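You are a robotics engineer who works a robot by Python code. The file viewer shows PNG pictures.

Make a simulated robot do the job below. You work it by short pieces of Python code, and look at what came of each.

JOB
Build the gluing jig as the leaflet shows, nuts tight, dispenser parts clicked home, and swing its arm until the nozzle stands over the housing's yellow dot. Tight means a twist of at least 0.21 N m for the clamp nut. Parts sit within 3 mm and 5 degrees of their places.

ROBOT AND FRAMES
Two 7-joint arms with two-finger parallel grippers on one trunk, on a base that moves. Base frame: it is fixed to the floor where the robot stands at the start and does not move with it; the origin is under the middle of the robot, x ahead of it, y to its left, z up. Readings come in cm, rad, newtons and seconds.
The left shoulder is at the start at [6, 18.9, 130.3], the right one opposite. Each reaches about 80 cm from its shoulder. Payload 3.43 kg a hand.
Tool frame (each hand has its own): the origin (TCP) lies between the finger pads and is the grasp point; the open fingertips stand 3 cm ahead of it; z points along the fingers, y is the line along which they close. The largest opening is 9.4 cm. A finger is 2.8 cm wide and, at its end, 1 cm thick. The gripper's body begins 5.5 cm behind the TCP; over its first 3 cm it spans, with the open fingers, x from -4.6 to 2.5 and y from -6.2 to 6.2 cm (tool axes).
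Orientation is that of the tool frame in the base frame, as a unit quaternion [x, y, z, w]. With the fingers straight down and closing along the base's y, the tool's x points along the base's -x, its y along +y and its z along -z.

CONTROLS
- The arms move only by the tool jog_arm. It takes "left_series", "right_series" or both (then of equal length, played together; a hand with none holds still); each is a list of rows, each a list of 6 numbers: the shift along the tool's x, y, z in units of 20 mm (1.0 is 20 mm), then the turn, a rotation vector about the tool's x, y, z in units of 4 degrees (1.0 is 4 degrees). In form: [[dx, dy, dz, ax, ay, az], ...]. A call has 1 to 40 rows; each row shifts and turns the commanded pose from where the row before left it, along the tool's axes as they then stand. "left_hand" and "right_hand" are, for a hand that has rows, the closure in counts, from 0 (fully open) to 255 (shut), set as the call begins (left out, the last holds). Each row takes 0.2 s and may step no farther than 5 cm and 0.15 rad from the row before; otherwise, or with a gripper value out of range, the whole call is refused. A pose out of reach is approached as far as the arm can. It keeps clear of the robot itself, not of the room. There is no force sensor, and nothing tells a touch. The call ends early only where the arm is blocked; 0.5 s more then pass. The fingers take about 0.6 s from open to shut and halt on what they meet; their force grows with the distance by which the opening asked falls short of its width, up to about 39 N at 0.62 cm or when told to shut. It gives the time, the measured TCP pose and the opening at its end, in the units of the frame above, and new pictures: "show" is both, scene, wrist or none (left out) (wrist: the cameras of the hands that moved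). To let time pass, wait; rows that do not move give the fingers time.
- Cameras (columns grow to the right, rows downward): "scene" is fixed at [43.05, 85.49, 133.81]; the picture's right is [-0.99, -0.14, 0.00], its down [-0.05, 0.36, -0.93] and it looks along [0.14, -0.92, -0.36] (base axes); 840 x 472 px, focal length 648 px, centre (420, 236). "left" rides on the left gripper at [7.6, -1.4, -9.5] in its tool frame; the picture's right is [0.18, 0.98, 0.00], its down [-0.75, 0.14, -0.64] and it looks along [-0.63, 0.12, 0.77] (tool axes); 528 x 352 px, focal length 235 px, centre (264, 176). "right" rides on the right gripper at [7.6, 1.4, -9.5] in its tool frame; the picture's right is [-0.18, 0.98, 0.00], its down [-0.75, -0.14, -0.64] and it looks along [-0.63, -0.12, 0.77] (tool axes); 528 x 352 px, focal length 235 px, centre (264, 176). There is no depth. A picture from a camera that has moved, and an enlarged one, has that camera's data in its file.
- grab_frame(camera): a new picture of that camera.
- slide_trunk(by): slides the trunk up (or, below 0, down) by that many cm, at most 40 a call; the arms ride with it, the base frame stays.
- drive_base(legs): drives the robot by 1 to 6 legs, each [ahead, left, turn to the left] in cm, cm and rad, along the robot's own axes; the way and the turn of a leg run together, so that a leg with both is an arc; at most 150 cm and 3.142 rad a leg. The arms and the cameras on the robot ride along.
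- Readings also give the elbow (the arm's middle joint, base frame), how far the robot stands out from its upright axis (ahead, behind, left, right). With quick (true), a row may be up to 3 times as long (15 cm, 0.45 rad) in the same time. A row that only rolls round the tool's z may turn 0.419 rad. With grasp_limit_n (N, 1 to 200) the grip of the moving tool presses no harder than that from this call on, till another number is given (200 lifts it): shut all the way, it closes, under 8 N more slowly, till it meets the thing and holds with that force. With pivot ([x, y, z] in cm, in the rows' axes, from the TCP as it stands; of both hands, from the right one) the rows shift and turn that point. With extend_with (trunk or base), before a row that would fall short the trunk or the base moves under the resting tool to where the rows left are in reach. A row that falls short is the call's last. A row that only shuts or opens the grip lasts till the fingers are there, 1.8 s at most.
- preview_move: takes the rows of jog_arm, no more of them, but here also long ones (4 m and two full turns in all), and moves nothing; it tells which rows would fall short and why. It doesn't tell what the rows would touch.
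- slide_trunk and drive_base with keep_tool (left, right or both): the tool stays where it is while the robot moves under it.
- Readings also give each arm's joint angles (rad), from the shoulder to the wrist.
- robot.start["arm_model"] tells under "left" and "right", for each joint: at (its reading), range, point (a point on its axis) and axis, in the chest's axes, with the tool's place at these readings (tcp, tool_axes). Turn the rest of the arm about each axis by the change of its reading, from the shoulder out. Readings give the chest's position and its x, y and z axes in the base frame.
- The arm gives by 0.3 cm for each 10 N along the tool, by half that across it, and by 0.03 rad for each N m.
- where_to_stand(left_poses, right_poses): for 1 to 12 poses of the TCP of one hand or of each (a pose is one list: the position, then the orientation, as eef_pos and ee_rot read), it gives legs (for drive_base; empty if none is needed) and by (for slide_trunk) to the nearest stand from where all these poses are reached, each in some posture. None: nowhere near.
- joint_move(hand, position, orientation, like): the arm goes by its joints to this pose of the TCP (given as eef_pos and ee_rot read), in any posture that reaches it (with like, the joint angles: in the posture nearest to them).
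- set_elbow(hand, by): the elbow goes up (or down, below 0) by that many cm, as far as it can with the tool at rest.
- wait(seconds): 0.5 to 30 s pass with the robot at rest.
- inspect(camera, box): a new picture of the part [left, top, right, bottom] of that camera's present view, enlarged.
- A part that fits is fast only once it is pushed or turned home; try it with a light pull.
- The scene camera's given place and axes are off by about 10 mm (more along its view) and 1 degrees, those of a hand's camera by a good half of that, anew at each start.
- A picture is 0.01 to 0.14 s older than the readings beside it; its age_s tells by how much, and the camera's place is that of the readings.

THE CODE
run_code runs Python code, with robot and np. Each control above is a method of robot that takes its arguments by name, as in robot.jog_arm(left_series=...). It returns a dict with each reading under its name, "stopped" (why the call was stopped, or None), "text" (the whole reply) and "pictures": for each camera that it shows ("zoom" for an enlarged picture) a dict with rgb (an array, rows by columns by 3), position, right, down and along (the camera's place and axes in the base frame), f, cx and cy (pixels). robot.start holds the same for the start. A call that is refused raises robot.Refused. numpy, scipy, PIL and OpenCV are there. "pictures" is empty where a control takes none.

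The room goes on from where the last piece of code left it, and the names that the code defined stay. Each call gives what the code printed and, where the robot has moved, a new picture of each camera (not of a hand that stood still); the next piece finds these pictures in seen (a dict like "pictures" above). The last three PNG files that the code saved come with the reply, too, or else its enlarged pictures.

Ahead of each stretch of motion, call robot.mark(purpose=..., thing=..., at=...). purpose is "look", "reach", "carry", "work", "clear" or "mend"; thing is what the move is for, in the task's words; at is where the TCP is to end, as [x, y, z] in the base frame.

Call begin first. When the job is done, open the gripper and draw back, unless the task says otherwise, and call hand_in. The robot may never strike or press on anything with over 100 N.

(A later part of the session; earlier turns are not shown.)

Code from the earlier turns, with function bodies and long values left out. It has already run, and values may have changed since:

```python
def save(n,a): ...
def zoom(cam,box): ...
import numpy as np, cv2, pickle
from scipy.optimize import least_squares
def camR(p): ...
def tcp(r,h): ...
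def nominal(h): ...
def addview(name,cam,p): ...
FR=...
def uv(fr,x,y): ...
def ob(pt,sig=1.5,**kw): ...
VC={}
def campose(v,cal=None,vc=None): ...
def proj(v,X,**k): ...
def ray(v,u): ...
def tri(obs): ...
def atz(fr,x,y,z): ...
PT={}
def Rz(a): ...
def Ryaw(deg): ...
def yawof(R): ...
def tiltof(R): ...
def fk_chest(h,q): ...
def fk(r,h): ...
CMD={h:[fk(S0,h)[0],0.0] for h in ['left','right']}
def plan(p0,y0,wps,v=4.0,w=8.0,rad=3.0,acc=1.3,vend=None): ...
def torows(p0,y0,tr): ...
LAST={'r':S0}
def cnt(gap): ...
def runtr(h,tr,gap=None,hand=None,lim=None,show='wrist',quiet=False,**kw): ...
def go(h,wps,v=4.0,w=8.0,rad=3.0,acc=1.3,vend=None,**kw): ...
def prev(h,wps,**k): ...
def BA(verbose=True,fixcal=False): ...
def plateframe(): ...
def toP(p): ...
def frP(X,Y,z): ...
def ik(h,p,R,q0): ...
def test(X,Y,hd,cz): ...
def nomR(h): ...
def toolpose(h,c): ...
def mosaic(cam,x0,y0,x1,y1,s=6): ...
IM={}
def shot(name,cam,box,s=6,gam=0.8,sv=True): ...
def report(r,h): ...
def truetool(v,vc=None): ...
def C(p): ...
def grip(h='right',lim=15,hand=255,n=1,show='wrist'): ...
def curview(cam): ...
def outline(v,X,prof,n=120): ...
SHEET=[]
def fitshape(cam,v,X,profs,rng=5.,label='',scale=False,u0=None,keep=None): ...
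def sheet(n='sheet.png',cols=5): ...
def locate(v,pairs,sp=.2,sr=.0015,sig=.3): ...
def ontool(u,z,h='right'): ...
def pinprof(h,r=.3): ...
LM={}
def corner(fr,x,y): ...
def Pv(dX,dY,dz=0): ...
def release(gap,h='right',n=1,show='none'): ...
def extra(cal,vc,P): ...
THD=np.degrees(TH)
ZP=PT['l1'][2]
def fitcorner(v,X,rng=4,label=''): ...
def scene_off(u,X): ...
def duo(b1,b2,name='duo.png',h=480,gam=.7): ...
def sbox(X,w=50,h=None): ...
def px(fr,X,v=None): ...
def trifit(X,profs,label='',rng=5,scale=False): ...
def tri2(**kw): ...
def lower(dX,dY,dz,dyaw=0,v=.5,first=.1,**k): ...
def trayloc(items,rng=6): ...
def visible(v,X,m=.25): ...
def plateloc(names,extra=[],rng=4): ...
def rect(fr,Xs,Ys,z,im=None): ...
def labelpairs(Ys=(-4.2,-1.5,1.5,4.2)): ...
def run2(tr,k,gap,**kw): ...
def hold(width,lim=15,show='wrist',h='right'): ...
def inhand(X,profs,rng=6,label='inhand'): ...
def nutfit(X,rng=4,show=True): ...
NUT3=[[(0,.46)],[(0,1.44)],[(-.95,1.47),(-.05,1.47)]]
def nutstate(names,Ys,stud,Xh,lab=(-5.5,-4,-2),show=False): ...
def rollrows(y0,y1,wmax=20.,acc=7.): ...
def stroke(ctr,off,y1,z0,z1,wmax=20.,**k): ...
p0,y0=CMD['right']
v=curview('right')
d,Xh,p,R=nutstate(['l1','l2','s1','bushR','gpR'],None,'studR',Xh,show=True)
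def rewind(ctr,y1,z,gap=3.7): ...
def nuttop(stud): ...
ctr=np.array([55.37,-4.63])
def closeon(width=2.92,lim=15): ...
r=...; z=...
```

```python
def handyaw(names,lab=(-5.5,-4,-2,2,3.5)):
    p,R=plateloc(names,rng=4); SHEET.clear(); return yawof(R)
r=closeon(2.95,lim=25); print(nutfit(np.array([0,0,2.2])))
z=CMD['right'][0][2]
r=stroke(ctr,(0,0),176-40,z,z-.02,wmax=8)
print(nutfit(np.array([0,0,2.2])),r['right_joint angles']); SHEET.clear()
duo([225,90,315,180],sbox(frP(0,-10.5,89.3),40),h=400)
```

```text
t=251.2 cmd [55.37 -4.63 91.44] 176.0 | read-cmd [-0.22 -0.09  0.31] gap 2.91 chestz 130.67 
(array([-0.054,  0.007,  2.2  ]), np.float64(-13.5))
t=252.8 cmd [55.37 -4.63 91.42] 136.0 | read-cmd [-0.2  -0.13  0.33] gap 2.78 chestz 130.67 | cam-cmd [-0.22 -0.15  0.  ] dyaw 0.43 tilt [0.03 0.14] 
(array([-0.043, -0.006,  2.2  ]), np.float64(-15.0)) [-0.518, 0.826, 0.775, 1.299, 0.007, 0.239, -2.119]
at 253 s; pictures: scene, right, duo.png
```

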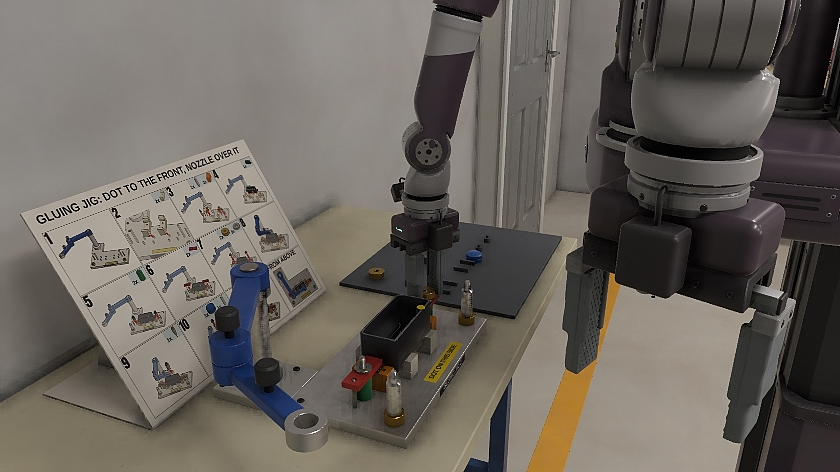

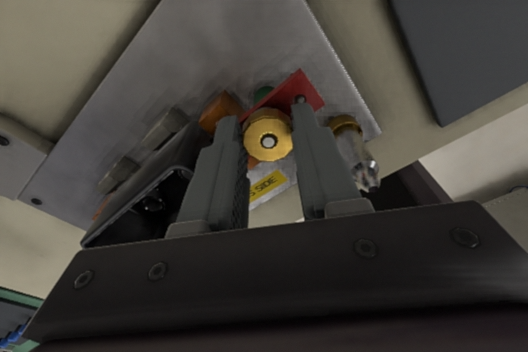

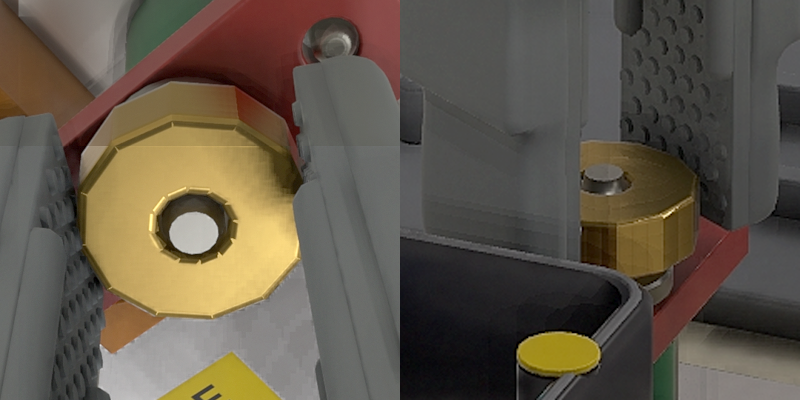

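```python
def snap():
    v=curview('right'); return v,shot('SN','right',[0,0,528,250],3,sv=False) and IM['SN'].copy()
def relyaw(A,B,v,zs=ZP):
    """small motion of the hand between two pictures, from the flow of static texture"""
    a=cv2.cvtColor(A,cv2.COLOR_RGB2GRAY); b=cv2.cvtColor(B,cv2.COLOR_RGB2GRAY); m=np.full(a.shape,255,np.uint8)
    cv2.fillPoly(m,[(np.array([[215,92],[335,75],[395,205],[528,185],[528,352],[0,352],[0,245],[150,225]])*3).astype(np.int32)],0)
    P=cv2.goodFeaturesToTrack(a,300,.01,12,mask=m,blockSize=7); Q,st,er=cv2.calcOpticalFlowPyrLK(a,b,P,None,winSize=(25,25)); P=P[st[:,0]==1,0];Q=Q[st[:,0]==1,0]
    X=[];U=[]
    for p_,q_ in zip(P,Q):
        o,d_=ray(v,(p_+.5)/3)
        if d_[2]<-.3:
            x=o+d_*(85-o[2])/d_[2]; q=toP(x)
            if -9<q[0]<22 and -45<q[1]<20: X.append(x); U.append(proj(v,x)+(q_-p_)/3)
    X=np.array(X);U=np.array(U); d0=VC.get(v,np.zeros(6))
    s=least_squares(lambda d:np.r_[((proj(v,X,vc={v:d0+d})-U)/.15).ravel(),d[:3]/.3,d[3:]/.02],np.zeros(6),loss='cauchy',x_scale=[.1]*3+[.002]*3)
    return len(X),s.x[:3].round(3),np.degrees(s.x[3:]).round(3),np.median(abs(s.fun)).round(2)
v,A=snap(); q0=LAST['r']['right_joint angles']
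p0,y0=CMD['right']
robot.mark(purpose='clear',thing='first clamp nut',at=[p0[0],p0[1],96])
r=release(4.1,show='wrist'); report(r,'right')
v2,B=snap(); res=relyaw(A,B,v); print(res,'twist N m',-np.radians(res[2][2])/.03)
print(nutfit(np.array([0,0,2.2]))); SHEET.clear()
duo([225,90,315,180],sbox(frP(0,-10.5,89.3),40),h=400)
```

```text
t=253.3 cmd [55.37 -4.63 91.42] 136.0 | read-cmd [-0.24 -0.23  0.23] gap 4.09 chestz 130.67 | cam-cmd [-0.1  -0.15  0.06] dyaw -0.32 tilt [-0.05  0.12] 
(62, array([-0.171, -0.037, -0.074]), array([-0.198, -0.291, -0.655]), np.float64(8.48)) twist N m 0.3810635533520953
(array([-0.124, -0.076,  2.2  ]), np.float64(-15.0))
at 253 s; pictures: scene, right, duo.png
```

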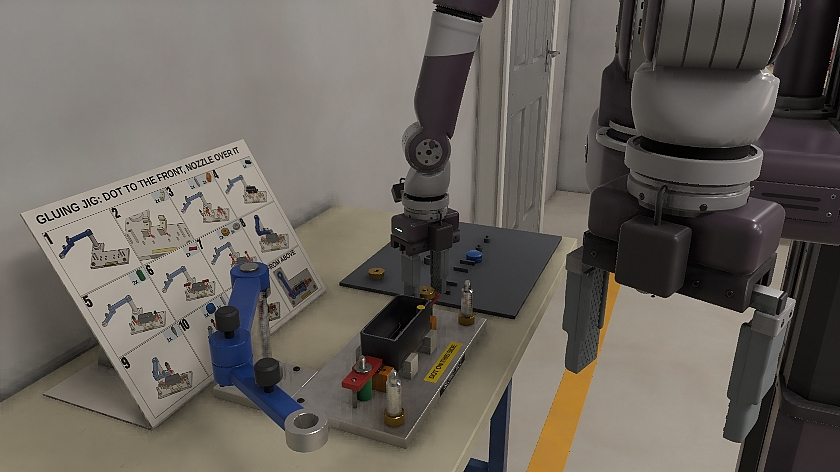

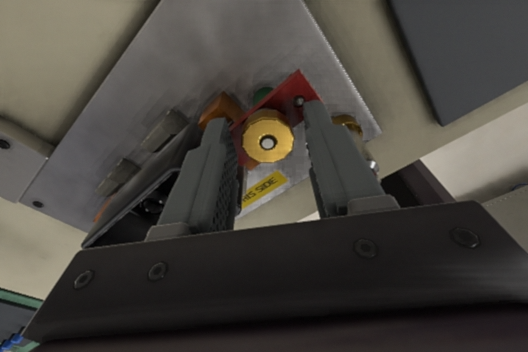

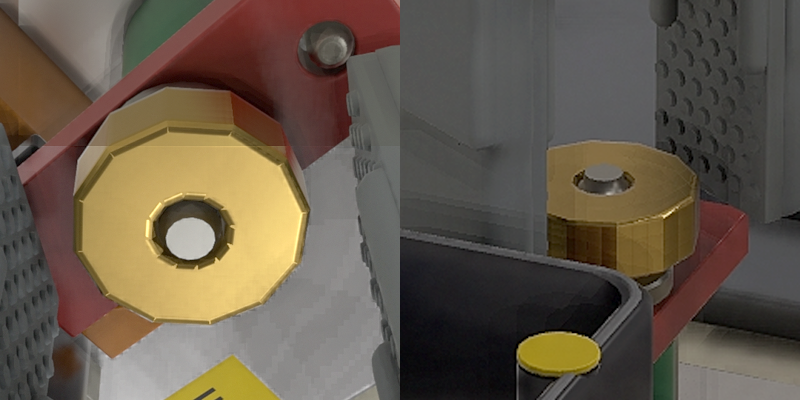

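```python
s5=atz('MLh',710,972,PT['s3'][2]); print(toP(PT['s3']),toP(PT['s4']),toP(s5))
COL=(PT['s4']+s5)/2; print('col',toP(COL))
def onaxis(fr,x,y,X):
    v,u=uv(fr,x,y); p_,d_=ray(v,u); t=(X[:2]-p_[:2])@d_[:2]/(d_[:2]@d_[:2]); return p_+t*d_
print('cap',toP(onaxis('SW',270,108,COL)),'hub top',toP(onaxis('SW',271,125,COL)))
print('ring',toP(PT['ring']))
print('forearm knob stem foot',toP(tri2(SW=(369,724),M3=(598,745))), 'elbow lower hub',toP(tri2(SW=(188,650),M3=(390,752))))
for z in (96.9,): print('stem at',toP(atz('SW',369,724,z)))
for z in (100.5,101,101.5): print('elbow top',z,toP(atz('SW',173,457,z)),'knob top',toP(atz('SW',157,325,z+3)))
```

```text
[11.547  8.516 83.826] [11.604 15.604 83.847] [18.606  8.548 83.826]
col [15.105 12.076 83.836]
cap [ 15.058  12.038 100.132] hub top [15.072 12.05  99.66 ]
ring [-6.234 32.787 97.267]
forearm knob stem foot [-0.314 30.083 97.244] elbow lower hub [ 6.874 26.597 94.801]
stem at [-0.032 29.702 96.9  ]
elbow top 100.5 [  5.705  27.76  100.5  ] knob top [  5.706  27.763 103.5  ]
elbow top 101 [  5.106  28.441 101.   ] knob top [  5.048  28.512 104.   ]
elbow top 101.5 [  4.507  29.123 101.5  ] knob top [  4.39   29.261 104.5  ]
at 253 s; pictures: none, as the robot has not moved
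```

```python
p0,y0=CMD['right']; yN=138.0
t=np.r_[PT['nutB'][:2],86.36]-np.array([-0.22,-0.12,0.08])
WP=[(p0[0],p0[1],95.5,y0,3),(t[0],t[1],94,yN,3),(*t,yN)]
prev('right',WP)
robot.mark(purpose='reach',thing='second clamp nut',at=list(t))
r=go('right',WP,vend=.6)
c,an=nutfit(np.array([0,0,2.15]),rng=6); print(c,an); assert np.hypot(c[0],c[1])<.3
r=hold(2.95,lim=15)
c,an=nutfit(np.array([0,0,2.15])); print(c,an); sheet()
p0,y0=CMD['right']
t=frP(0,10.545,89.67+.35+3.55)-Ryaw(yN)@[c[0],0,0]-np.array([-0.2,-0.02,0.12])
robot.mark(purpose='carry',thing='second clamp nut',at=list(frP(0,10.55,92.3)))
r=go('right',[(p0[0],p0[1],97,y0,3),(t[0],t[1],97,yN,2),(*t,yN)],vend=.6)
v=curview('right'); print([n for n in LM if visible(v,LM[n][0])])
NL=['s2','s3','s4','bushL','gpL','l3','l4']
d,Xh,p,R=nutstate(NL,None,'studL',np.array([c[0],0,2.18]),lab=(2,3.5),show=True)
duo([225,90,315,180],sbox(frP(0,10.5,90.2),40))
```

```text
11 rows: every row is in reach
t=256.1 cmd [ 66.89 -21.98  86.28] 138.0 | read-cmd [-0.33 -0.35  0.12] gap 4.09 chestz 130.87 | cam-cmd [-0.38 -0.37  0.05] dyaw -0.21 tilt [-0.44  0.27] 
[ 0.058 -0.249  2.15 ] 7.0
t=257.2 cmd [ 66.89 -21.98  86.28] 138.0 | read-cmd [-0.3  -0.3   0.17] gap 2.74 chestz 130.87 | cam-cmd [-0.36 -0.34  0.08] dyaw -0.32 tilt [-0.47  0.19] 
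[0.062 0.047 2.15 ] 6.5
t=261.1 cmd [60.48 15.8  93.45] 138.0 | read-cmd [ 0.02 -0.13  0.14] gap 2.74 chestz 130.69 | cam-cmd [-0.03 -0.17  0.12] dyaw -0.31 tilt [-0.22  0.04] 
['cLf', 'oLf', 'cLb', 'oLb', 'studL', 'bushL', 's2']
label miss 2 0.33332974
label miss 3.5 0.31810874
['s2', 'bushL', 'l3'] vc [-0.12  0.17 -0.12 -0.02  0.06  0.27] res [0.7, 1.1, 0.5] true-cmd [-0.152 -0.01  -0.001] dyaw -0.29 tilt [-0.22  0.04]
nut [ 0.031  0.032 91.363] [2.8, 1.2] in hand [ 0.054 -0.01   2.086] TCP z 93.449
at 261 s; pictures: scene, right, sheet.png, duo.png
```

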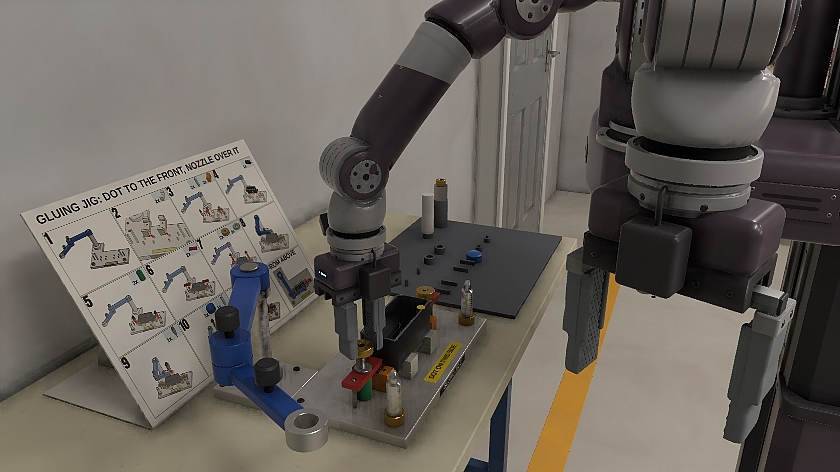

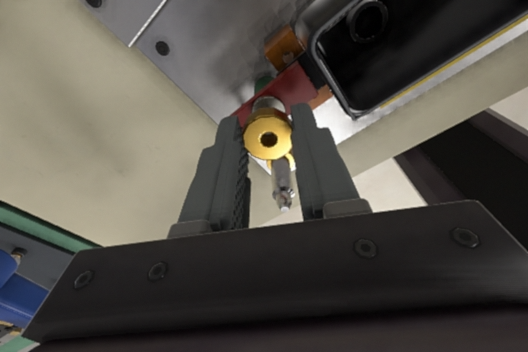

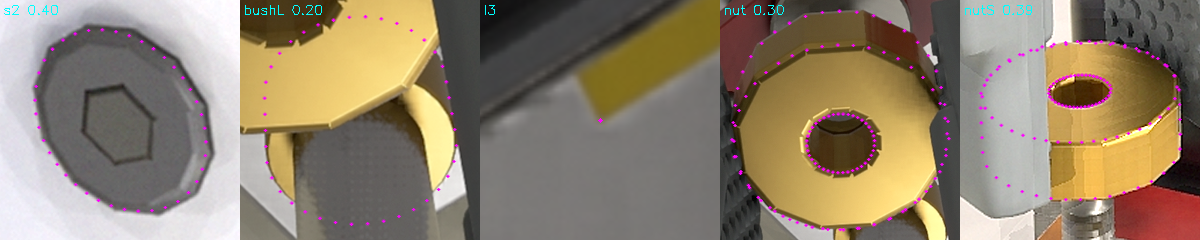

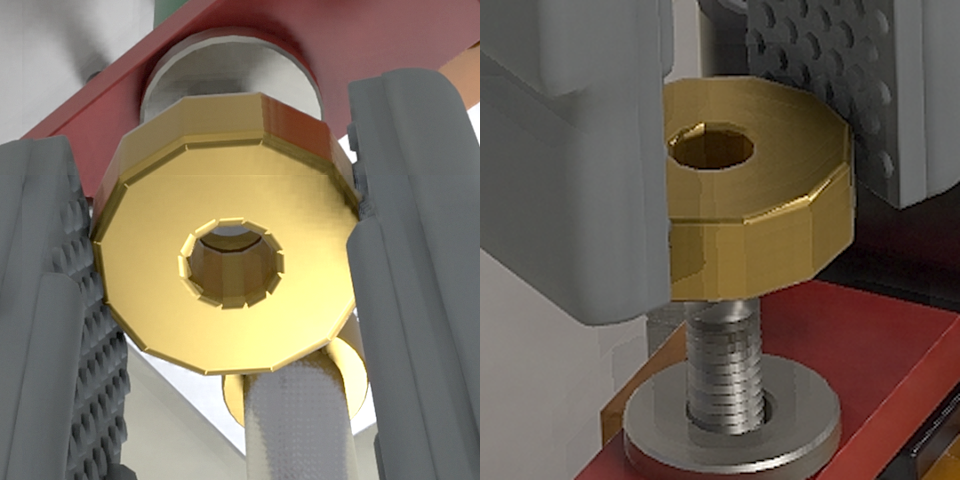

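```python
r=lower(-.03,-.03,1.53,v=.4,first=.1)
d,Xh,p,R=nutstate(['s2','s3','bushL','l3'],None,'studL',Xh,lab=())
assert abs(d[2]-90.04)<.12 and np.hypot(d[0],d[1])<.12
p0,y0=CMD['right']; ctr=(p0+Ryaw(y0)@[Xh[0],0,0])[:2]; print(ctr,CMD['right'])
robot.mark(purpose='work',thing='second clamp nut',at=[p0[0],p0[1],92.0])
r=stroke(ctr,(Xh[0],0),-128,p0[2],p0[2]-.09,wmax=17)
print(r['right_joint angles'],r['text'].split('\n')[11:12],nutfit(np.array([0,0,2.1]))); SHEET.clear()
nuttop.z=89.94; print(nuttop('studL')); SHEET.clear()
duo([225,90,315,180],sbox(frP(0,10.5,89.6),40),h=400)
```

```text
t=262.4 cmd [60.44 15.78 91.92] 138.0 | read-cmd [-0.07 -0.25  0.39] gap 2.75 chestz 130.7 | cam-cmd [-0.07 -0.23  0.21] dyaw -0.26 tilt [-0.16  0.01] 
['s2', 'bushL', 'l3'] vc [-0.04  0.17  0.07  0.23 -0.12  1.96] res [1.7, 3.0, 58.8] true-cmd [-0.122 -0.07   0.281] dyaw -0.14 tilt [-0.15  0.02]
nut [ 0.01  -0.026 90.025] [3.4, 1.5] in hand [ 0.011 -0.013  2.177] TCP z 92.201
[60.453 15.768] [array([60.445, 15.775, 91.92 ]), 138.0]
t=266.4 cmd [60.45 15.76 91.83] -128.0 | read-cmd [-0.08 -0.08  0.44] gap 2.74 chestz 130.69 | cam-cmd [ 0.02 -0.24  0.29] dyaw -0.63 tilt [0.01 0.04] 
[-0.883, 1.276, 0.356, 0.798, 0.003, 0.709, 2.878] ["right joints allow a turn about the tool's z of: [0.0, -5.76]"] (array([0.03 , 0.027, 2.1  ]), np.float64(7.5))
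(np.float64(89.939), array([0.02, 0.  ]), np.float64(0.14))
at 266 s; pictures: scene, right, duo.png
```

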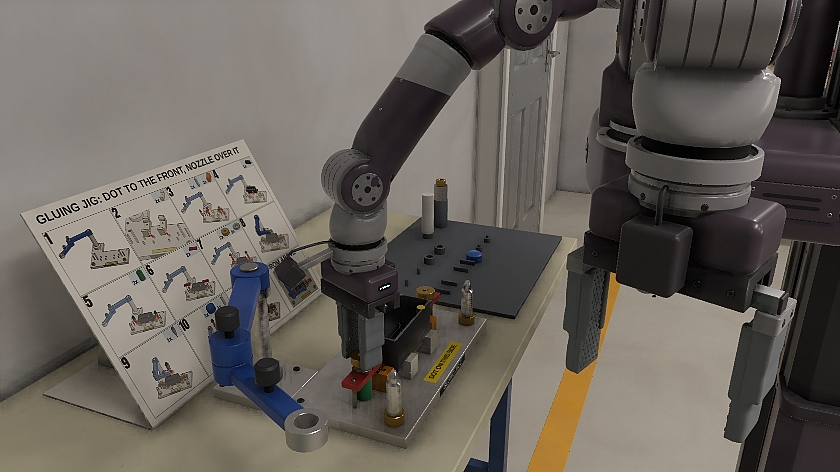

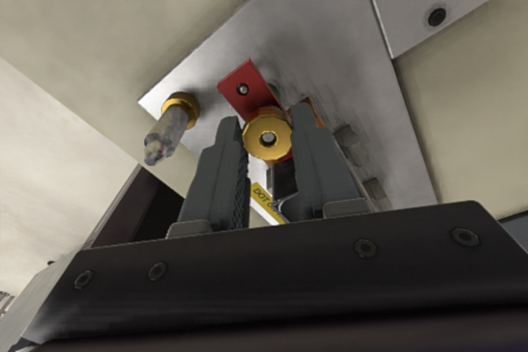

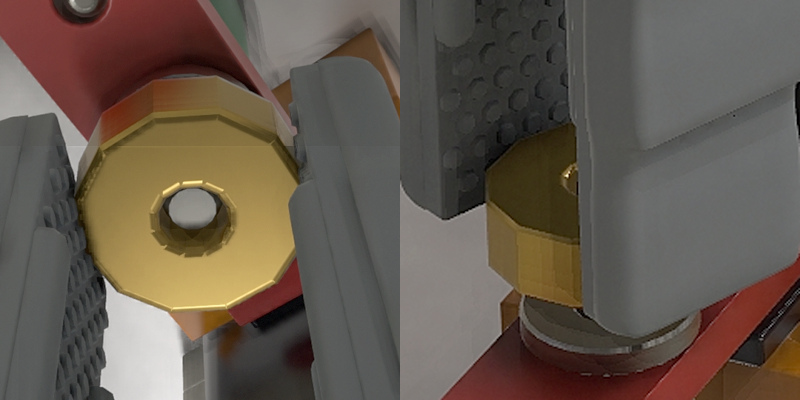

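```python
z=92.06
for k in range(3):
    r=rewind(ctr,187,z)
    r=closeon()
    r=stroke(ctr,(0,0),-128,z-.04,z-.14)
    c,an=nutfit(np.array([0,0,2.2])); print('end of stroke',c,an); SHEET.clear()
    z-=.11
nuttop.z=89.6; print(nuttop('studL')); SHEET.clear()
duo([225,90,315,180],sbox(frP(0,10.5,89.3),40),h=400)
```

```text
t=270.9 cmd [60.45 15.77 92.06] 187.0 | read-cmd [-0.03 -0.21  0.12] gap 3.74 chestz 130.68 | cam-cmd [-0.02 -0.19  0.07] dyaw -0.40 tilt [-0.22 -0.04] 
t=271.7 cmd [60.45 15.77 92.06] 187.0 | read-cmd [-0.06 -0.01  0.13] gap 2.75 chestz 130.51 
t=275.7 cmd [60.45 15.77 91.92] -128.0 | read-cmd [-0.12 -0.05  0.32] gap 2.74 chestz 130.51 | cam-cmd [-0.07 -0.15  0.08] dyaw -0.85 tilt [-0.04  0.18] 
end of stroke [-0.009  0.017  2.2  ] -7.0
t=280.0 cmd [60.45 15.77 91.95] 187.0 | read-cmd [-0.07 -0.23 -0.03] gap 3.71 chestz 130.52 | cam-cmd [-0.01 -0.19 -0.03] dyaw -0.26 tilt [-0.43  0.05] 
t=281.0 cmd [60.45 15.77 91.95] 187.0 | read-cmd [-0.09 -0.23  0.01] gap 2.72 chestz 130.51 
t=285.0 cmd [60.45 15.77 91.81] -128.0 | read-cmd [-0.21 -0.17  0.22] gap 2.72 chestz 130.51 | cam-cmd [-0.14 -0.22  0.05] dyaw -0.61 tilt [-0.17 -0.02] 
end of stroke [0.033 0.028 2.2  ] 7.0
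t=289.3 cmd [60.45 15.77 91.84] 187.0 | read-cmd [-0.22 -0.15  0.15] gap 3.7 chestz 130.47 | cam-cmd [-0.15 -0.12  0.1 ] dyaw -0.43 tilt [-0.06 -0.13] 
t=290.1 cmd [60.45 15.77 91.84] 187.0 | read-cmd [-0.01 -0.2   0.07] gap 2.73 chestz 130.47 
t=294.1 cmd [60.45 15.77 91.7 ] -128.0 | read-cmd [-0.05 -0.23  0.05] gap 2.72 chestz 130.47 | cam-cmd [ 0.02 -0.14  0.18] dyaw -0.78 tilt [0.06 0.15] 
end of stroke [-0.044  0.028  2.2  ] -6.5
(np.float64(89.64), array([-0.06, -0.03]), np.float64(0.16))
at 294 s; pictures: scene, right, duo.png
```

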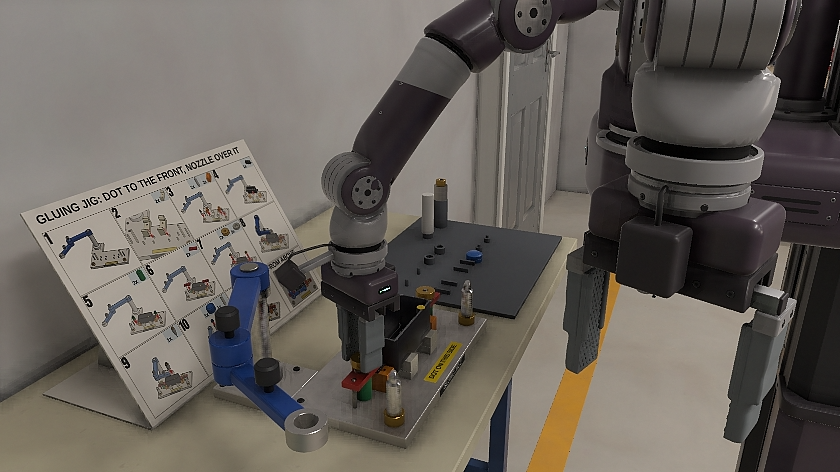

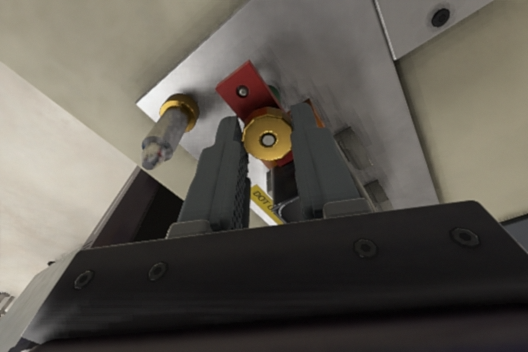

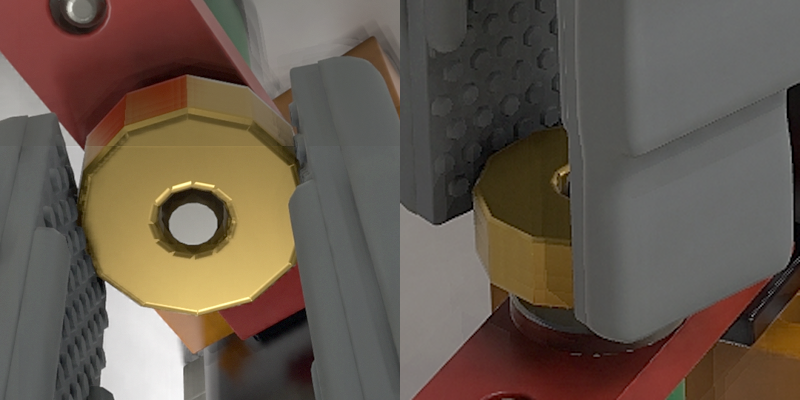

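```python
r=rewind(ctr,187,z)
r=closeon(lim=25); c,an0=nutfit(np.array([0,0,2.2])); g0=r['right_finger_gap']; print(an0,g0)
y=187
for step in (150,45,40,40,40):
    y-=step; zz=z-.04-(187-y)/360*.11
    r=stroke(ctr,(0,0),y,CMD['right'][0][2] if y<37 else z-.04,zz,wmax=15)
    c,an=nutfit(np.array([0,0,2.2])); SHEET.clear()
    lag=(yawof(toolpose('right',r['pictures']['right'])[1])-y+180)%360-180; print(y,c,an,'lag',round(lag,2))
    if abs((an-an0+15)%30-15)>2.5 or r['right_finger_gap']>g0+.05 or lag>.15: break
duo([225,90,315,180],sbox(frP(0,10.5,89.3),40),h=400)
```

```text
t=298.4 cmd [60.45 15.77 91.73] 187.0 | read-cmd [-0.17 -0.1   0.13] gap 3.72 chestz 130.57 | cam-cmd [-0.12 -0.23 -0.04] dyaw -0.32 tilt [-0.03  0.07] 
t=299.1 cmd [60.45 15.77 91.73] 187.0 | read-cmd [-0.19 -0.09  0.16] gap 2.71 chestz 130.57 
7.5 2.71
t=301.9 cmd [60.45 15.77 91.64] 37.0 | read-cmd [-0.18 -0.22  0.14] gap 2.71 chestz 130.57 | cam-cmd [-0.17 -0.2  -0.01] dyaw -0.96 tilt [0.05 0.03] 
37 [-0.011 -0.016  2.2  ] 9.0 lag -0.96
t=303.2 cmd [60.45 15.77 91.63] -8.0 | read-cmd [-0.18 -0.2   0.13] gap 2.71 chestz 130.5 | cam-cmd [-0.21 -0.09  0.1 ] dyaw -0.57 tilt [-0.05 -0.04] 
-8 [-0.005 -0.015  2.2  ] 7.5 lag -0.57
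t=304.3 cmd [60.45 15.77 91.62] -48.0 | read-cmd [-0.17 -0.19  0.13] gap 2.71 chestz 130.5 | cam-cmd [-0.18 -0.16  0.03] dyaw -0.43 tilt [-0.16  0.08] 
-48 [-0.005 -0.018  2.2  ] 8.0 lag -0.43
t=305.5 cmd [60.45 15.77 91.61] -88.0 | read-cmd [-0.03 -0.22  0.19] gap 2.9 chestz 130.54 | cam-cmd [-0.11 -0.29  0.  ] dyaw -0.49 tilt [-0.17 -0.1 ] 
-88 [0.102 0.026 2.2  ] 14.0 lag -0.49
at 306 s; pictures: scene, right, duo.png
```

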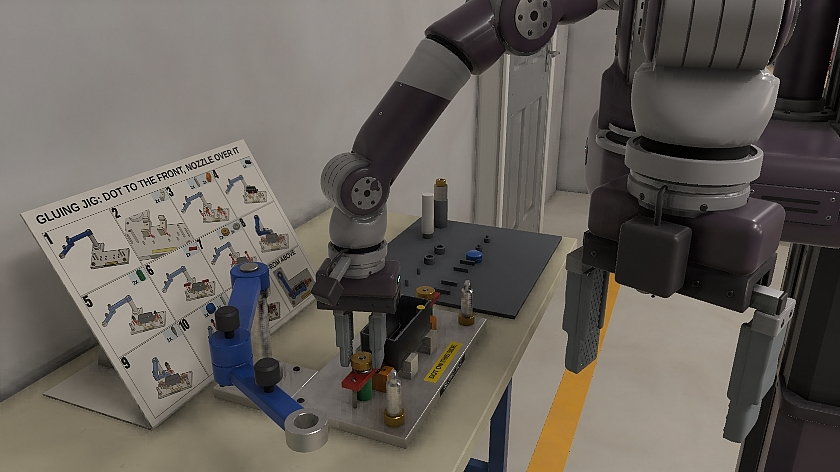

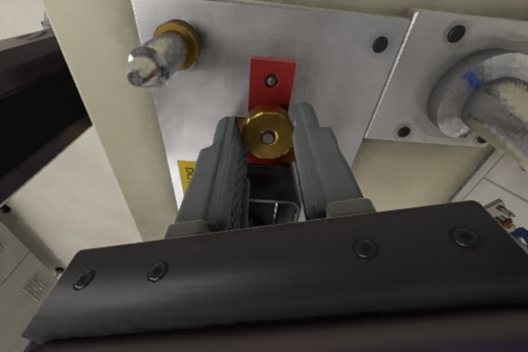

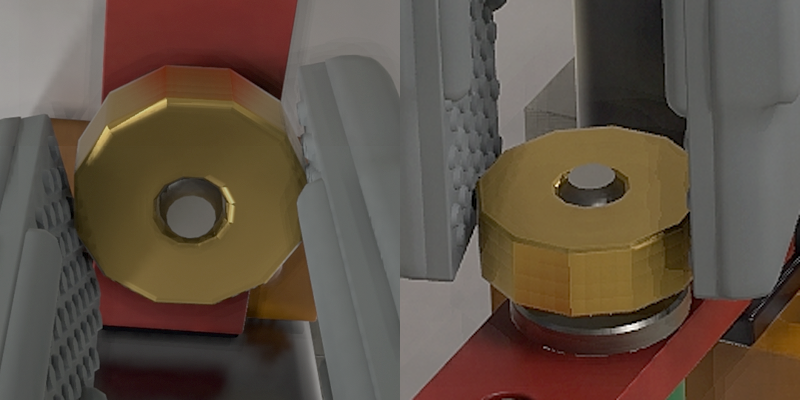

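```python
z=CMD['right'][0][2]
r=stroke(ctr,(0,0),-117,z,z,wmax=8)
print(nutfit(np.array([0,0,2.2]))); SHEET.clear()
LMS=['s2','s3','s4','bushL','gpL']
def marks(names):
    v=curview('right'); out={}
    for n in names:
        if visible(v,LM[n][0]): out[n]=fitshape('right',v,LM[n][0],LM[n][1],label=n,rng=5)
    return v,out
v,mA=marks(LMS); pA,RA=locate(v,[(LM[n][0],u) for n,u in mA.items()],sr=.02)
p0,y0=CMD['right']
robot.mark(purpose='clear',thing='second clamp nut',at=[p0[0],p0[1],100])
r=release(4.1,show='wrist'); report(r,'right')
v,mB=marks(LMS); pB,RB_=locate(v,[(LM[n][0],u) for n,u in mB.items() if n in mA],sr=.02)
print(list(mA),list(mB),'twist',np.radians(yawof(RA)-yawof(RB_))/.03, nutfit(np.array([0,0,2.2]))); SHEET.clear()
duo([225,90,315,180],sbox(frP(0,10.5,89.3),40),h=400)
```

```text
t=306.8 cmd [60.45 15.77 91.61] -117.0 | read-cmd [-0.06 -0.17  0.21] gap 2.82 chestz 130.57 | cam-cmd [-0.14 -0.18  0.09] dyaw 0.05 tilt [-0.17 -0.13] 
(array([0.125, 0.049, 2.2  ]), np.float64(-15.0))
vc [ 0.03 -0.05 -0.09  1.94  3.88 -2.19] res [0.1, 0.0, 0.1] true-cmd [-0.162 -0.197  0.008] dyaw -0.07 tilt [-0.39 -0.02]
t=307.4 cmd [60.45 15.77 91.61] -117.0 | read-cmd [ 0.15 -0.22  0.19] gap 4.1 chestz 130.57 | cam-cmd [ 0.03 -0.13  0.03] dyaw -0.63 tilt [-0.23 -0.19] 
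vc [-0.04 -0.1  -0.02  1.42  4.38 -0.08] res [0.1, 0.2, 0.3] true-cmd [-0.052 -0.224  0.027] dyaw -0.63 tilt [-0.48 -0.11]
['s3', 'bushL', 'gpL'] ['s3', 'bushL', 'gpL'] twist 0.32394568303374477 (array([ 0.119, -0.045,  2.2  ]), np.float64(-14.0))
at 307 s; pictures: scene, right, duo.png
```

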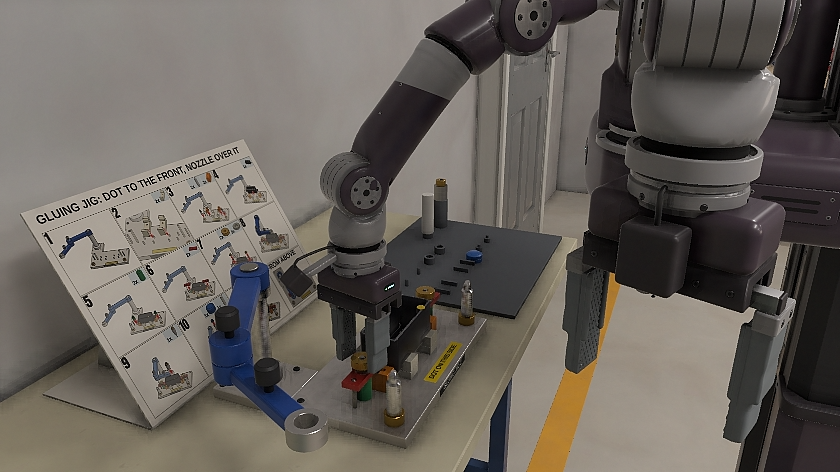

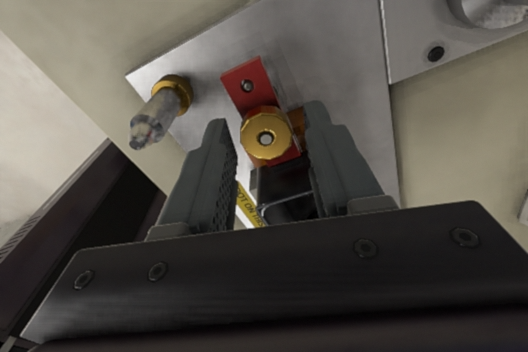

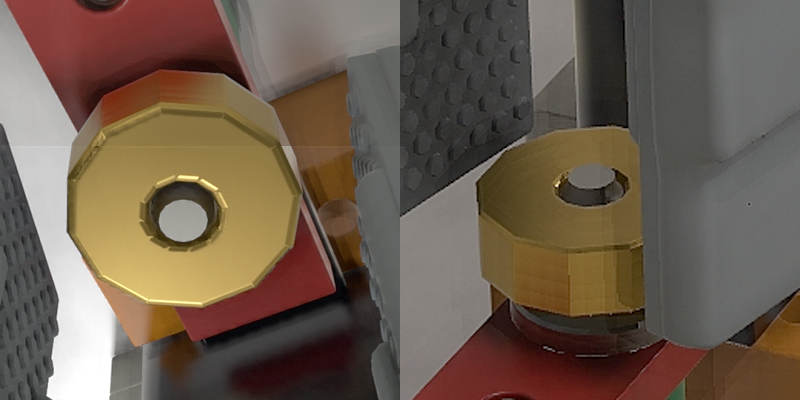

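```python
p0,y0=CMD['right']
t=np.r_[PT['valve'][:2],92.9]-np.array([-0.25,-0.2,0.05])
WP=[(p0[0],p0[1],98.5,y0,3),(t[0]-1,t[1]+4,100,THD,3),(t[0],t[1],99,THD,1.5),(t[0],t[1],97.3,THD)]
prev('right',WP)
robot.mark(purpose='reach',thing='dispenser nozzle',at=list(t))
r=go('right',WP,vend=.8)
duo([180,30,380,210],sbox(PT['valve']-[0,0,4],90),h=540)
# look at the finished clamping
shot('K1','scene',[330,275,480,430],6)
```

```text
22 rows: every row is in reach
t=312.7 cmd [ 58.43 -50.85  97.3 ] -14.4 | read-cmd [-0.78 -0.24  0.18] gap 4.1 chestz 130.5 | cam-cmd [-0.77 -0.21  0.03] dyaw -0.61 tilt [-0.12 -0.03]
at 313 s; pictures: scene, right, duo.png, K1.png
```

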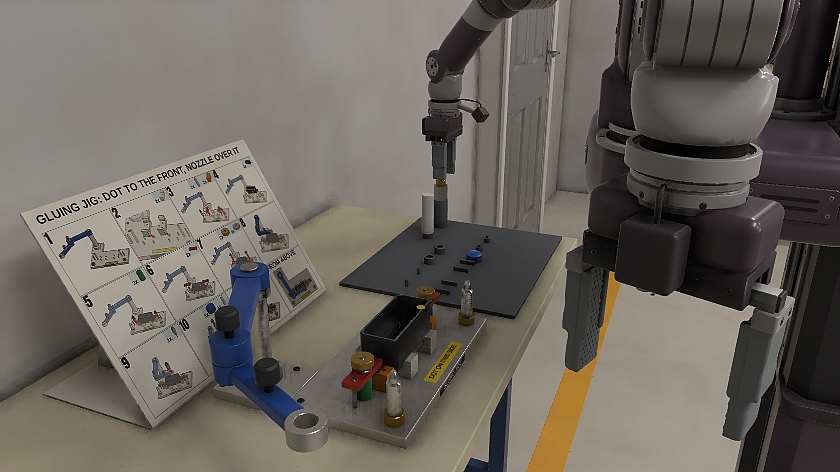

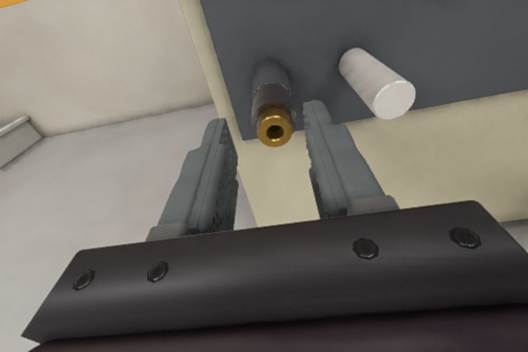

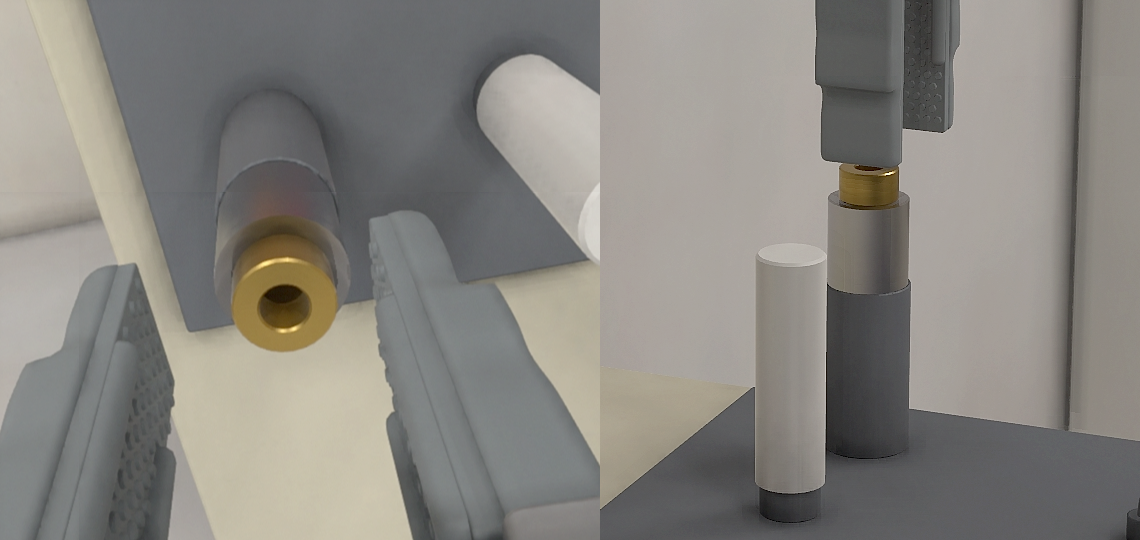

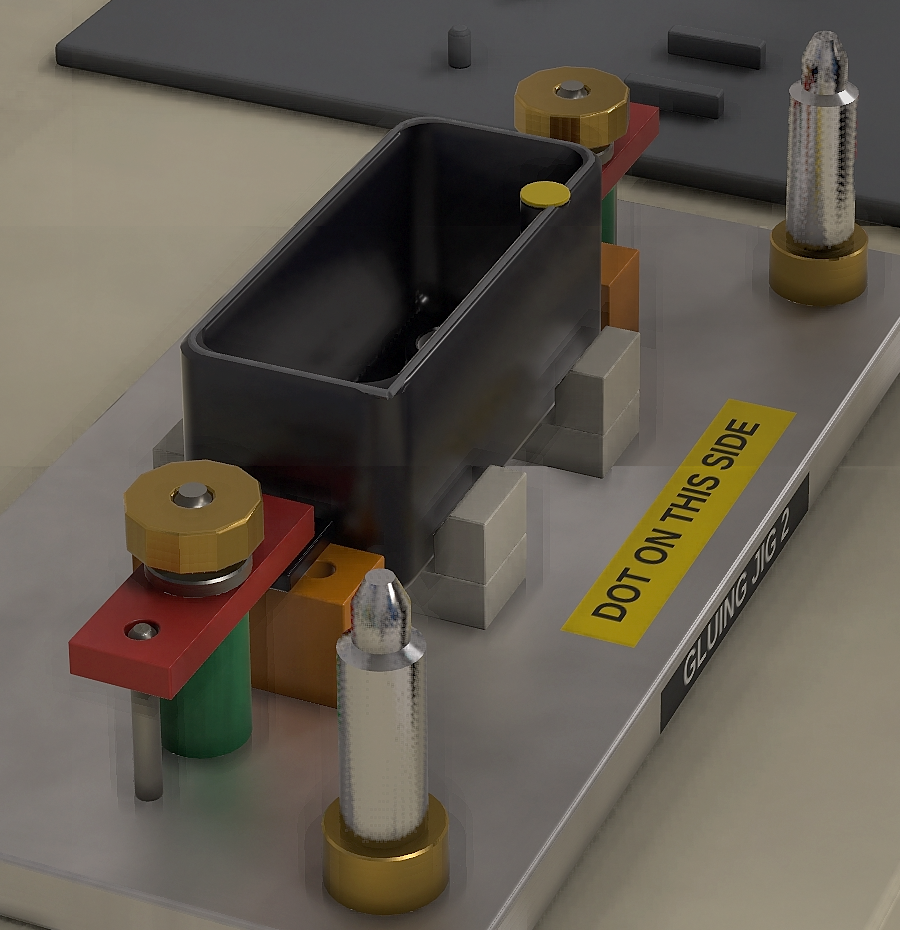

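```python
v=curview('right')
p,R=locate(v,[(PT['valve'],fitshape('right',v,PT['valve'],[[(0,.45)],[(0,.97)]],rng=6,scale=True,label='valve')),(PT['cart'],fitshape('right',v,PT['cart'],[[(0,1.1)],[(-8,1.2),(-.1,1.2),(0,1.1)]],rng=6,label='cart'))])
CMD['right']=[p.copy(),yawof(R)]; print(CMD['right'],R.T@(PT['valve']-p))
ELB=atz('SW',173,457,99.66); RING=PT['ring'].copy(); print('elbow',toP(ELB),np.linalg.norm((ELB-COL)[:2]),np.linalg.norm((ELB-RING)[:2]))
v_,u=uv('SW',357,590); o,d_=ray(v_,u); e=(RING-ELB)[:2]; ts=np.linalg.solve(np.c_[d_[:2],-e],ELB[:2]-o[:2]); KN=o+ts[0]*d_; print('knob top',toP(KN),ts[1]*np.linalg.norm(e))
print('knob lower edge',onaxis('SW',363,665,KN),'stem foot',onaxis('SW',369,724,KN),'elbow knob top',onaxis('SW',157,325,ELB))
dist=np.linalg.norm(KN-o); print('knob dia',(424-294)/5/648.4*(KN-o)@campose('scene0')[1][:,2],'ring dia',(664-449)/5/648.4*(RING-o)@campose('scene0')[1][:,2],'bore',(617-492)/5/648.4*(RING-o)@campose('scene0')[1][:,2])
DOT=atz('K1',545,193,90.46); print('dot',toP(DOT))
for b in (-30,-40,-50,30,40): 
    q=6.8*np.array([np.cos(np.radians(b)),np.sin(np.radians(b)),0]); print(b,proj('leftT',q+[0,0,4.1]).round(),proj('leftT',q+[0,0,10.9]).round())
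sheet()
```

```text
vc [-0.   -0.22 -0.12 -0.58  0.28  0.77] res [3.7, 3.8] true-cmd [-0.774 -0.428 -0.096] dyaw -0.57 tilt [-0.13 -0.07]
[array([ 57.659, -51.279,  97.204]), np.float64(-14.980164935497353)] [-0.454  0.362  3.565]
elbow [ 6.711 26.615 99.66 ] 16.787528693191277 14.341204506910971
knob top [ -0.237  29.928 100.115] 7.697589661832048
knob lower edge [64.946 34.577 98.444] stem foot [64.942 34.575 97.103] elbow knob top [ 70.83   29.63  102.735]
knob dia 2.47315271182569 ring dia 3.8525534466059153 bore 2.239856655003439
dot [-2.225 -3.371 90.46 ]
-30 [219.  16.] [233.   4.]
-40 [198.  28.] [218.  13.]
-50 [181.  44.] [206.  24.]
30 [354.  45.] [326.  25.]
40 [365.  63.] [335.  38.]
at 313 s; pictures: sheet.png
```

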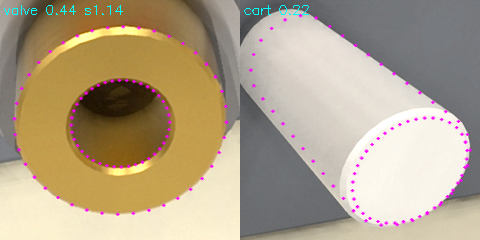

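```python
e=RING-ELB; F0=np.degrees(np.arctan2(e[1],e[0])); yL=F0-180+55; print(F0,yL,CMD['left'])
WP=[(KN[0]-1,KN[1]+.5,110,yL,4),(KN[0],KN[1],104.2,yL)]
prev('left',WP)
robot.mark(purpose='reach',thing='swing arm knob',at=[KN[0],KN[1],101])
r=go('left',WP,gap=3.8,vend=.8)
shot('N1','left',[100,0,460,240],3); duo(None,sbox(KN+[0,0,1],130),h=500)
v=FR['N1'][0]; print(px('N1',KN),px('N1',RING),px('N1',ELB+[0,0,3.07]))
```

```text
140.09515834165643 15.095158341656429 [array([ 33.055,  47.82 , 112.17 ]), np.float64(55.56174666497346)]
13 rows: every row is in reach
t=316.4 cmd [ 64.92  34.57 104.2 ] 15.1 | read-cmd [-0.09 -0.07  0.03] gap 3.83 chestz 130.55 | cam-cmd [-0.23  0.1   0.02] dyaw 0.27 tilt [-0.11 -0.13] 
[489.8 410.5] [759.5 238.1] [169.  599.6]
at 316 s; pictures: scene, left, N1.png, duo.png
```

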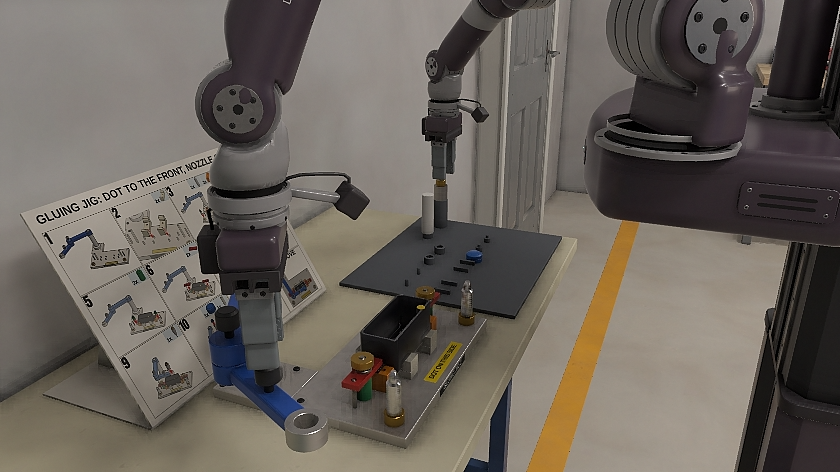

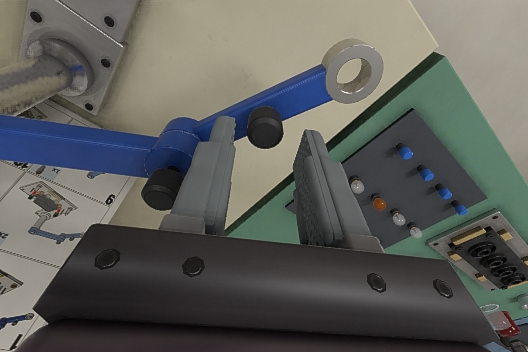

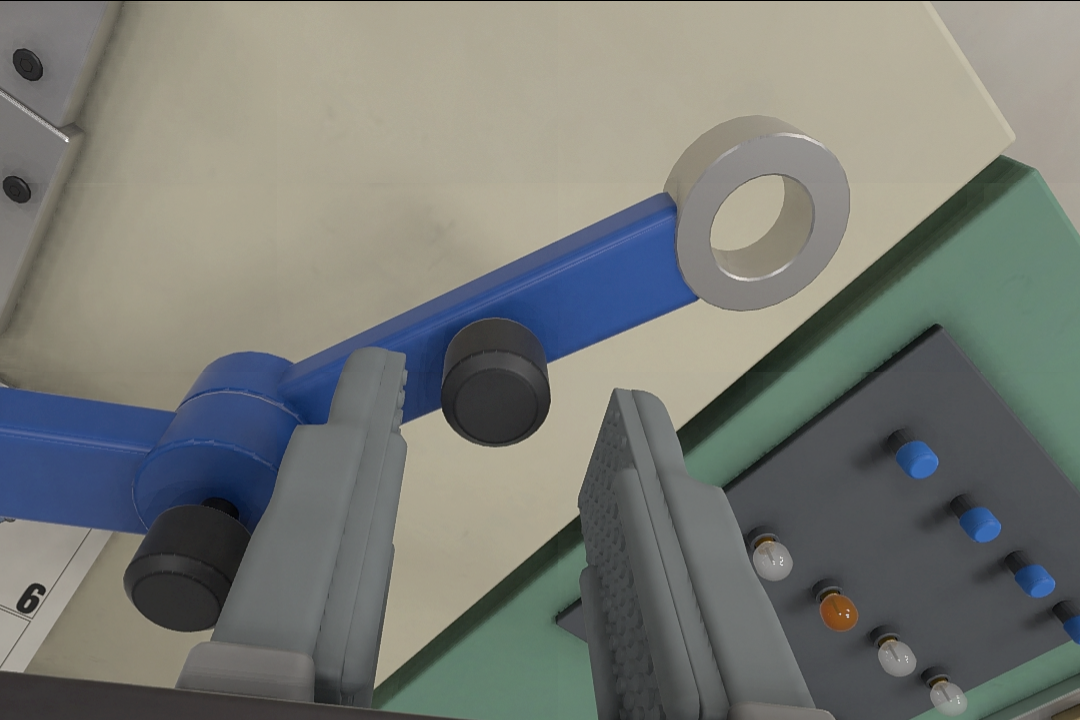

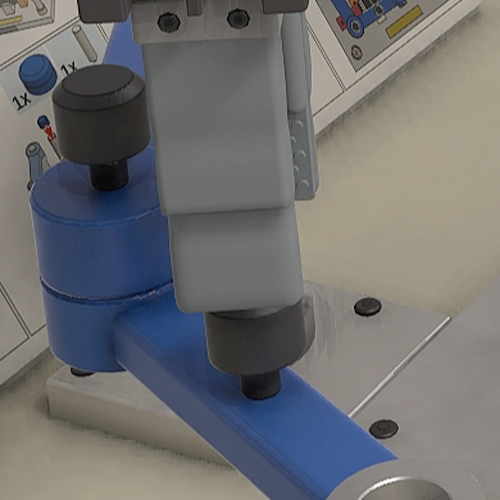

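```python
RINGP=[[(0,1.12)],[(0,1.9)]]
def locL(names,rng=5):
    v=curview('left'); pairs=[]
    for n in names:
        X=LM[n][0] if n in LM else PT[n]
        pairs.append((X,fitshape('left',v,X,LM[n][1],label=n,rng=rng) if n in LM else fitcorner(v,X,rng+1,n)))
    return v,pairs
v,pairs=locL(['s2','s3','s4'])
u=fitshape('left',v,RING,RINGP,rng=6,label='ring',scale=True); pairs.append((RING,u))
pL,RL=locate(v,pairs)
KN=tri2(N1=(496,402),SW=(357,590)); EK=tri2(N1=(177,600),SW=(157,325)); 
us=fitshape('scene','scene0',RING,RINGP,rng=2,label='ringS',scale=True); RING=tri([(v,u),('scene0',us)])
print('knob',toP(KN),'elbow knob',toP(EK),'ring',toP(RING)); print(np.linalg.norm((EK-COL)[:2]),np.linalg.norm((EK-RING)[:2]),np.linalg.norm((EK-KN)[:2]),np.linalg.norm((RING-KN)[:2]))
print('knob in tool',RL.T@(KN-pL))
sheet()
```

```text
vc [ 0.17  0.11 -0.01  0.43  0.79 -1.85] res [2.2, 3.5, 2.6, 0.8] true-cmd [-0.062  0.2    0.006] dyaw 0.16 tilt [-0.16 -0.11]
knob [ -0.346  30.019 100.177] elbow knob [  6.519  26.844 102.891] ring [-6.225 32.808 97.231]
17.082531107994804 14.070238425899396 7.563106592544439 6.507296599967407
knob in tool [ 0.03  -0.072  4.028]
at 316 s; pictures: sheet.png
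```

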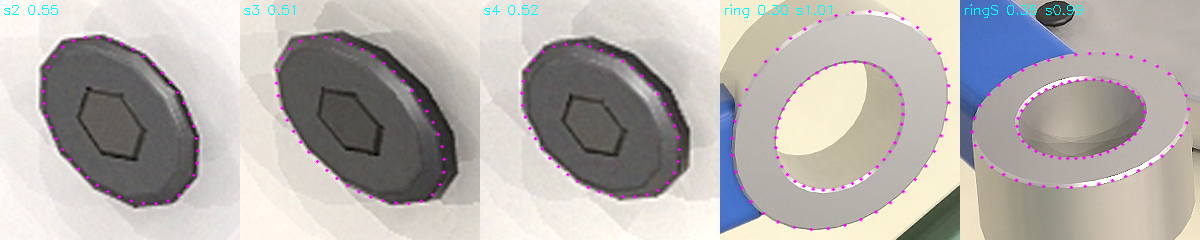

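```python
L1,L2,LK=17.05,14.05,7.55
def armik(P):
    d=(P-COL)[:2]; r_=np.linalg.norm(d); a=np.arctan2(d[1],d[0]); q2=np.arccos((r_**2-L1**2-L2**2)/(2*L1*L2))
    q1=a-np.arctan2(L2*np.sin(q2),L1+L2*np.cos(q2)); return q1%(2*np.pi),(q1+q2)%(2*np.pi)
def armknob(a1,a2): return COL[:2]+L1*np.array([np.cos(a1),np.sin(a1)])+LK*np.array([np.cos(a2),np.sin(a2)])
A0=np.array(armik(RING)); A1=np.array(armik(DOT)); print(np.degrees(A0),np.degrees(A1),armknob(*A0)-KN[:2],armknob(*A1))
p0,y0=CMD['left']; t=p0+RL@[.03,-.07,3.1]
go('left',[(t[0],t[1],p0[2]-.5,y0,.1),(*t,y0)],v=1.5,acc=.7,show='none')
r=hold(2.47,lim=15,h='left',show='none')
p0,y0=CMD['left']; n=26; s=np.linspace(0,1,n+1)[1:]; s=(1-np.cos(np.pi*s))/2
tr=[]
for f in s:
    A=A0+(A1-A0)*f; k=armknob(*A)-armknob(*A0); tr.append([p0[0]+k[0],p0[1]+k[1],p0[2],y0+np.degrees(A[1]-A0[1])])
tr=np.array(tr); print(robot.preview_move(left_series=torows(p0,y0,tr))['text'][:300])
robot.mark(purpose='work',thing='swing arm',at=list(tr[-1,:3]))
r=runtr('left',tr,show='both')
shot('N1','left',[100,0,528,240],3); duo(None,sbox(DOT+[0,0,4],90),h=540)
print(px('S',DOT+[0,0,97.25-DOT[2]]),px('N1',DOT+[0,0,97.25-DOT[2]]))
```

```text
[106.042 140.153] [170.301 254.211] [-0.01 -0.  ] [56.477  9.066]
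t=317.6 cmd [ 64.9   34.49 101.1 ] 15.1 | read-cmd [-0.2  -0.06  0.09] gap 3.83 chestz 130.55 
t=318.9 cmd [ 64.9   34.49 101.1 ] 15.1 | read-cmd [-0.14 -0.06  0.1 ] gap 2.35 chestz 130.55 
every row is in reach
t=324.8 cmd [ 56.55   8.87 101.1 ] 129.2 | read-cmd [-0.42 -0.08 -0.08] gap 2.36 chestz 130.6 | cam-cmd [-0.43 -0.    0.02] dyaw 0.38 tilt [ 0.08 -0.36] 
[269.6 161. ] [791.8 277.8]
at 325 s; pictures: scene, left, N1.png, duo.png
```

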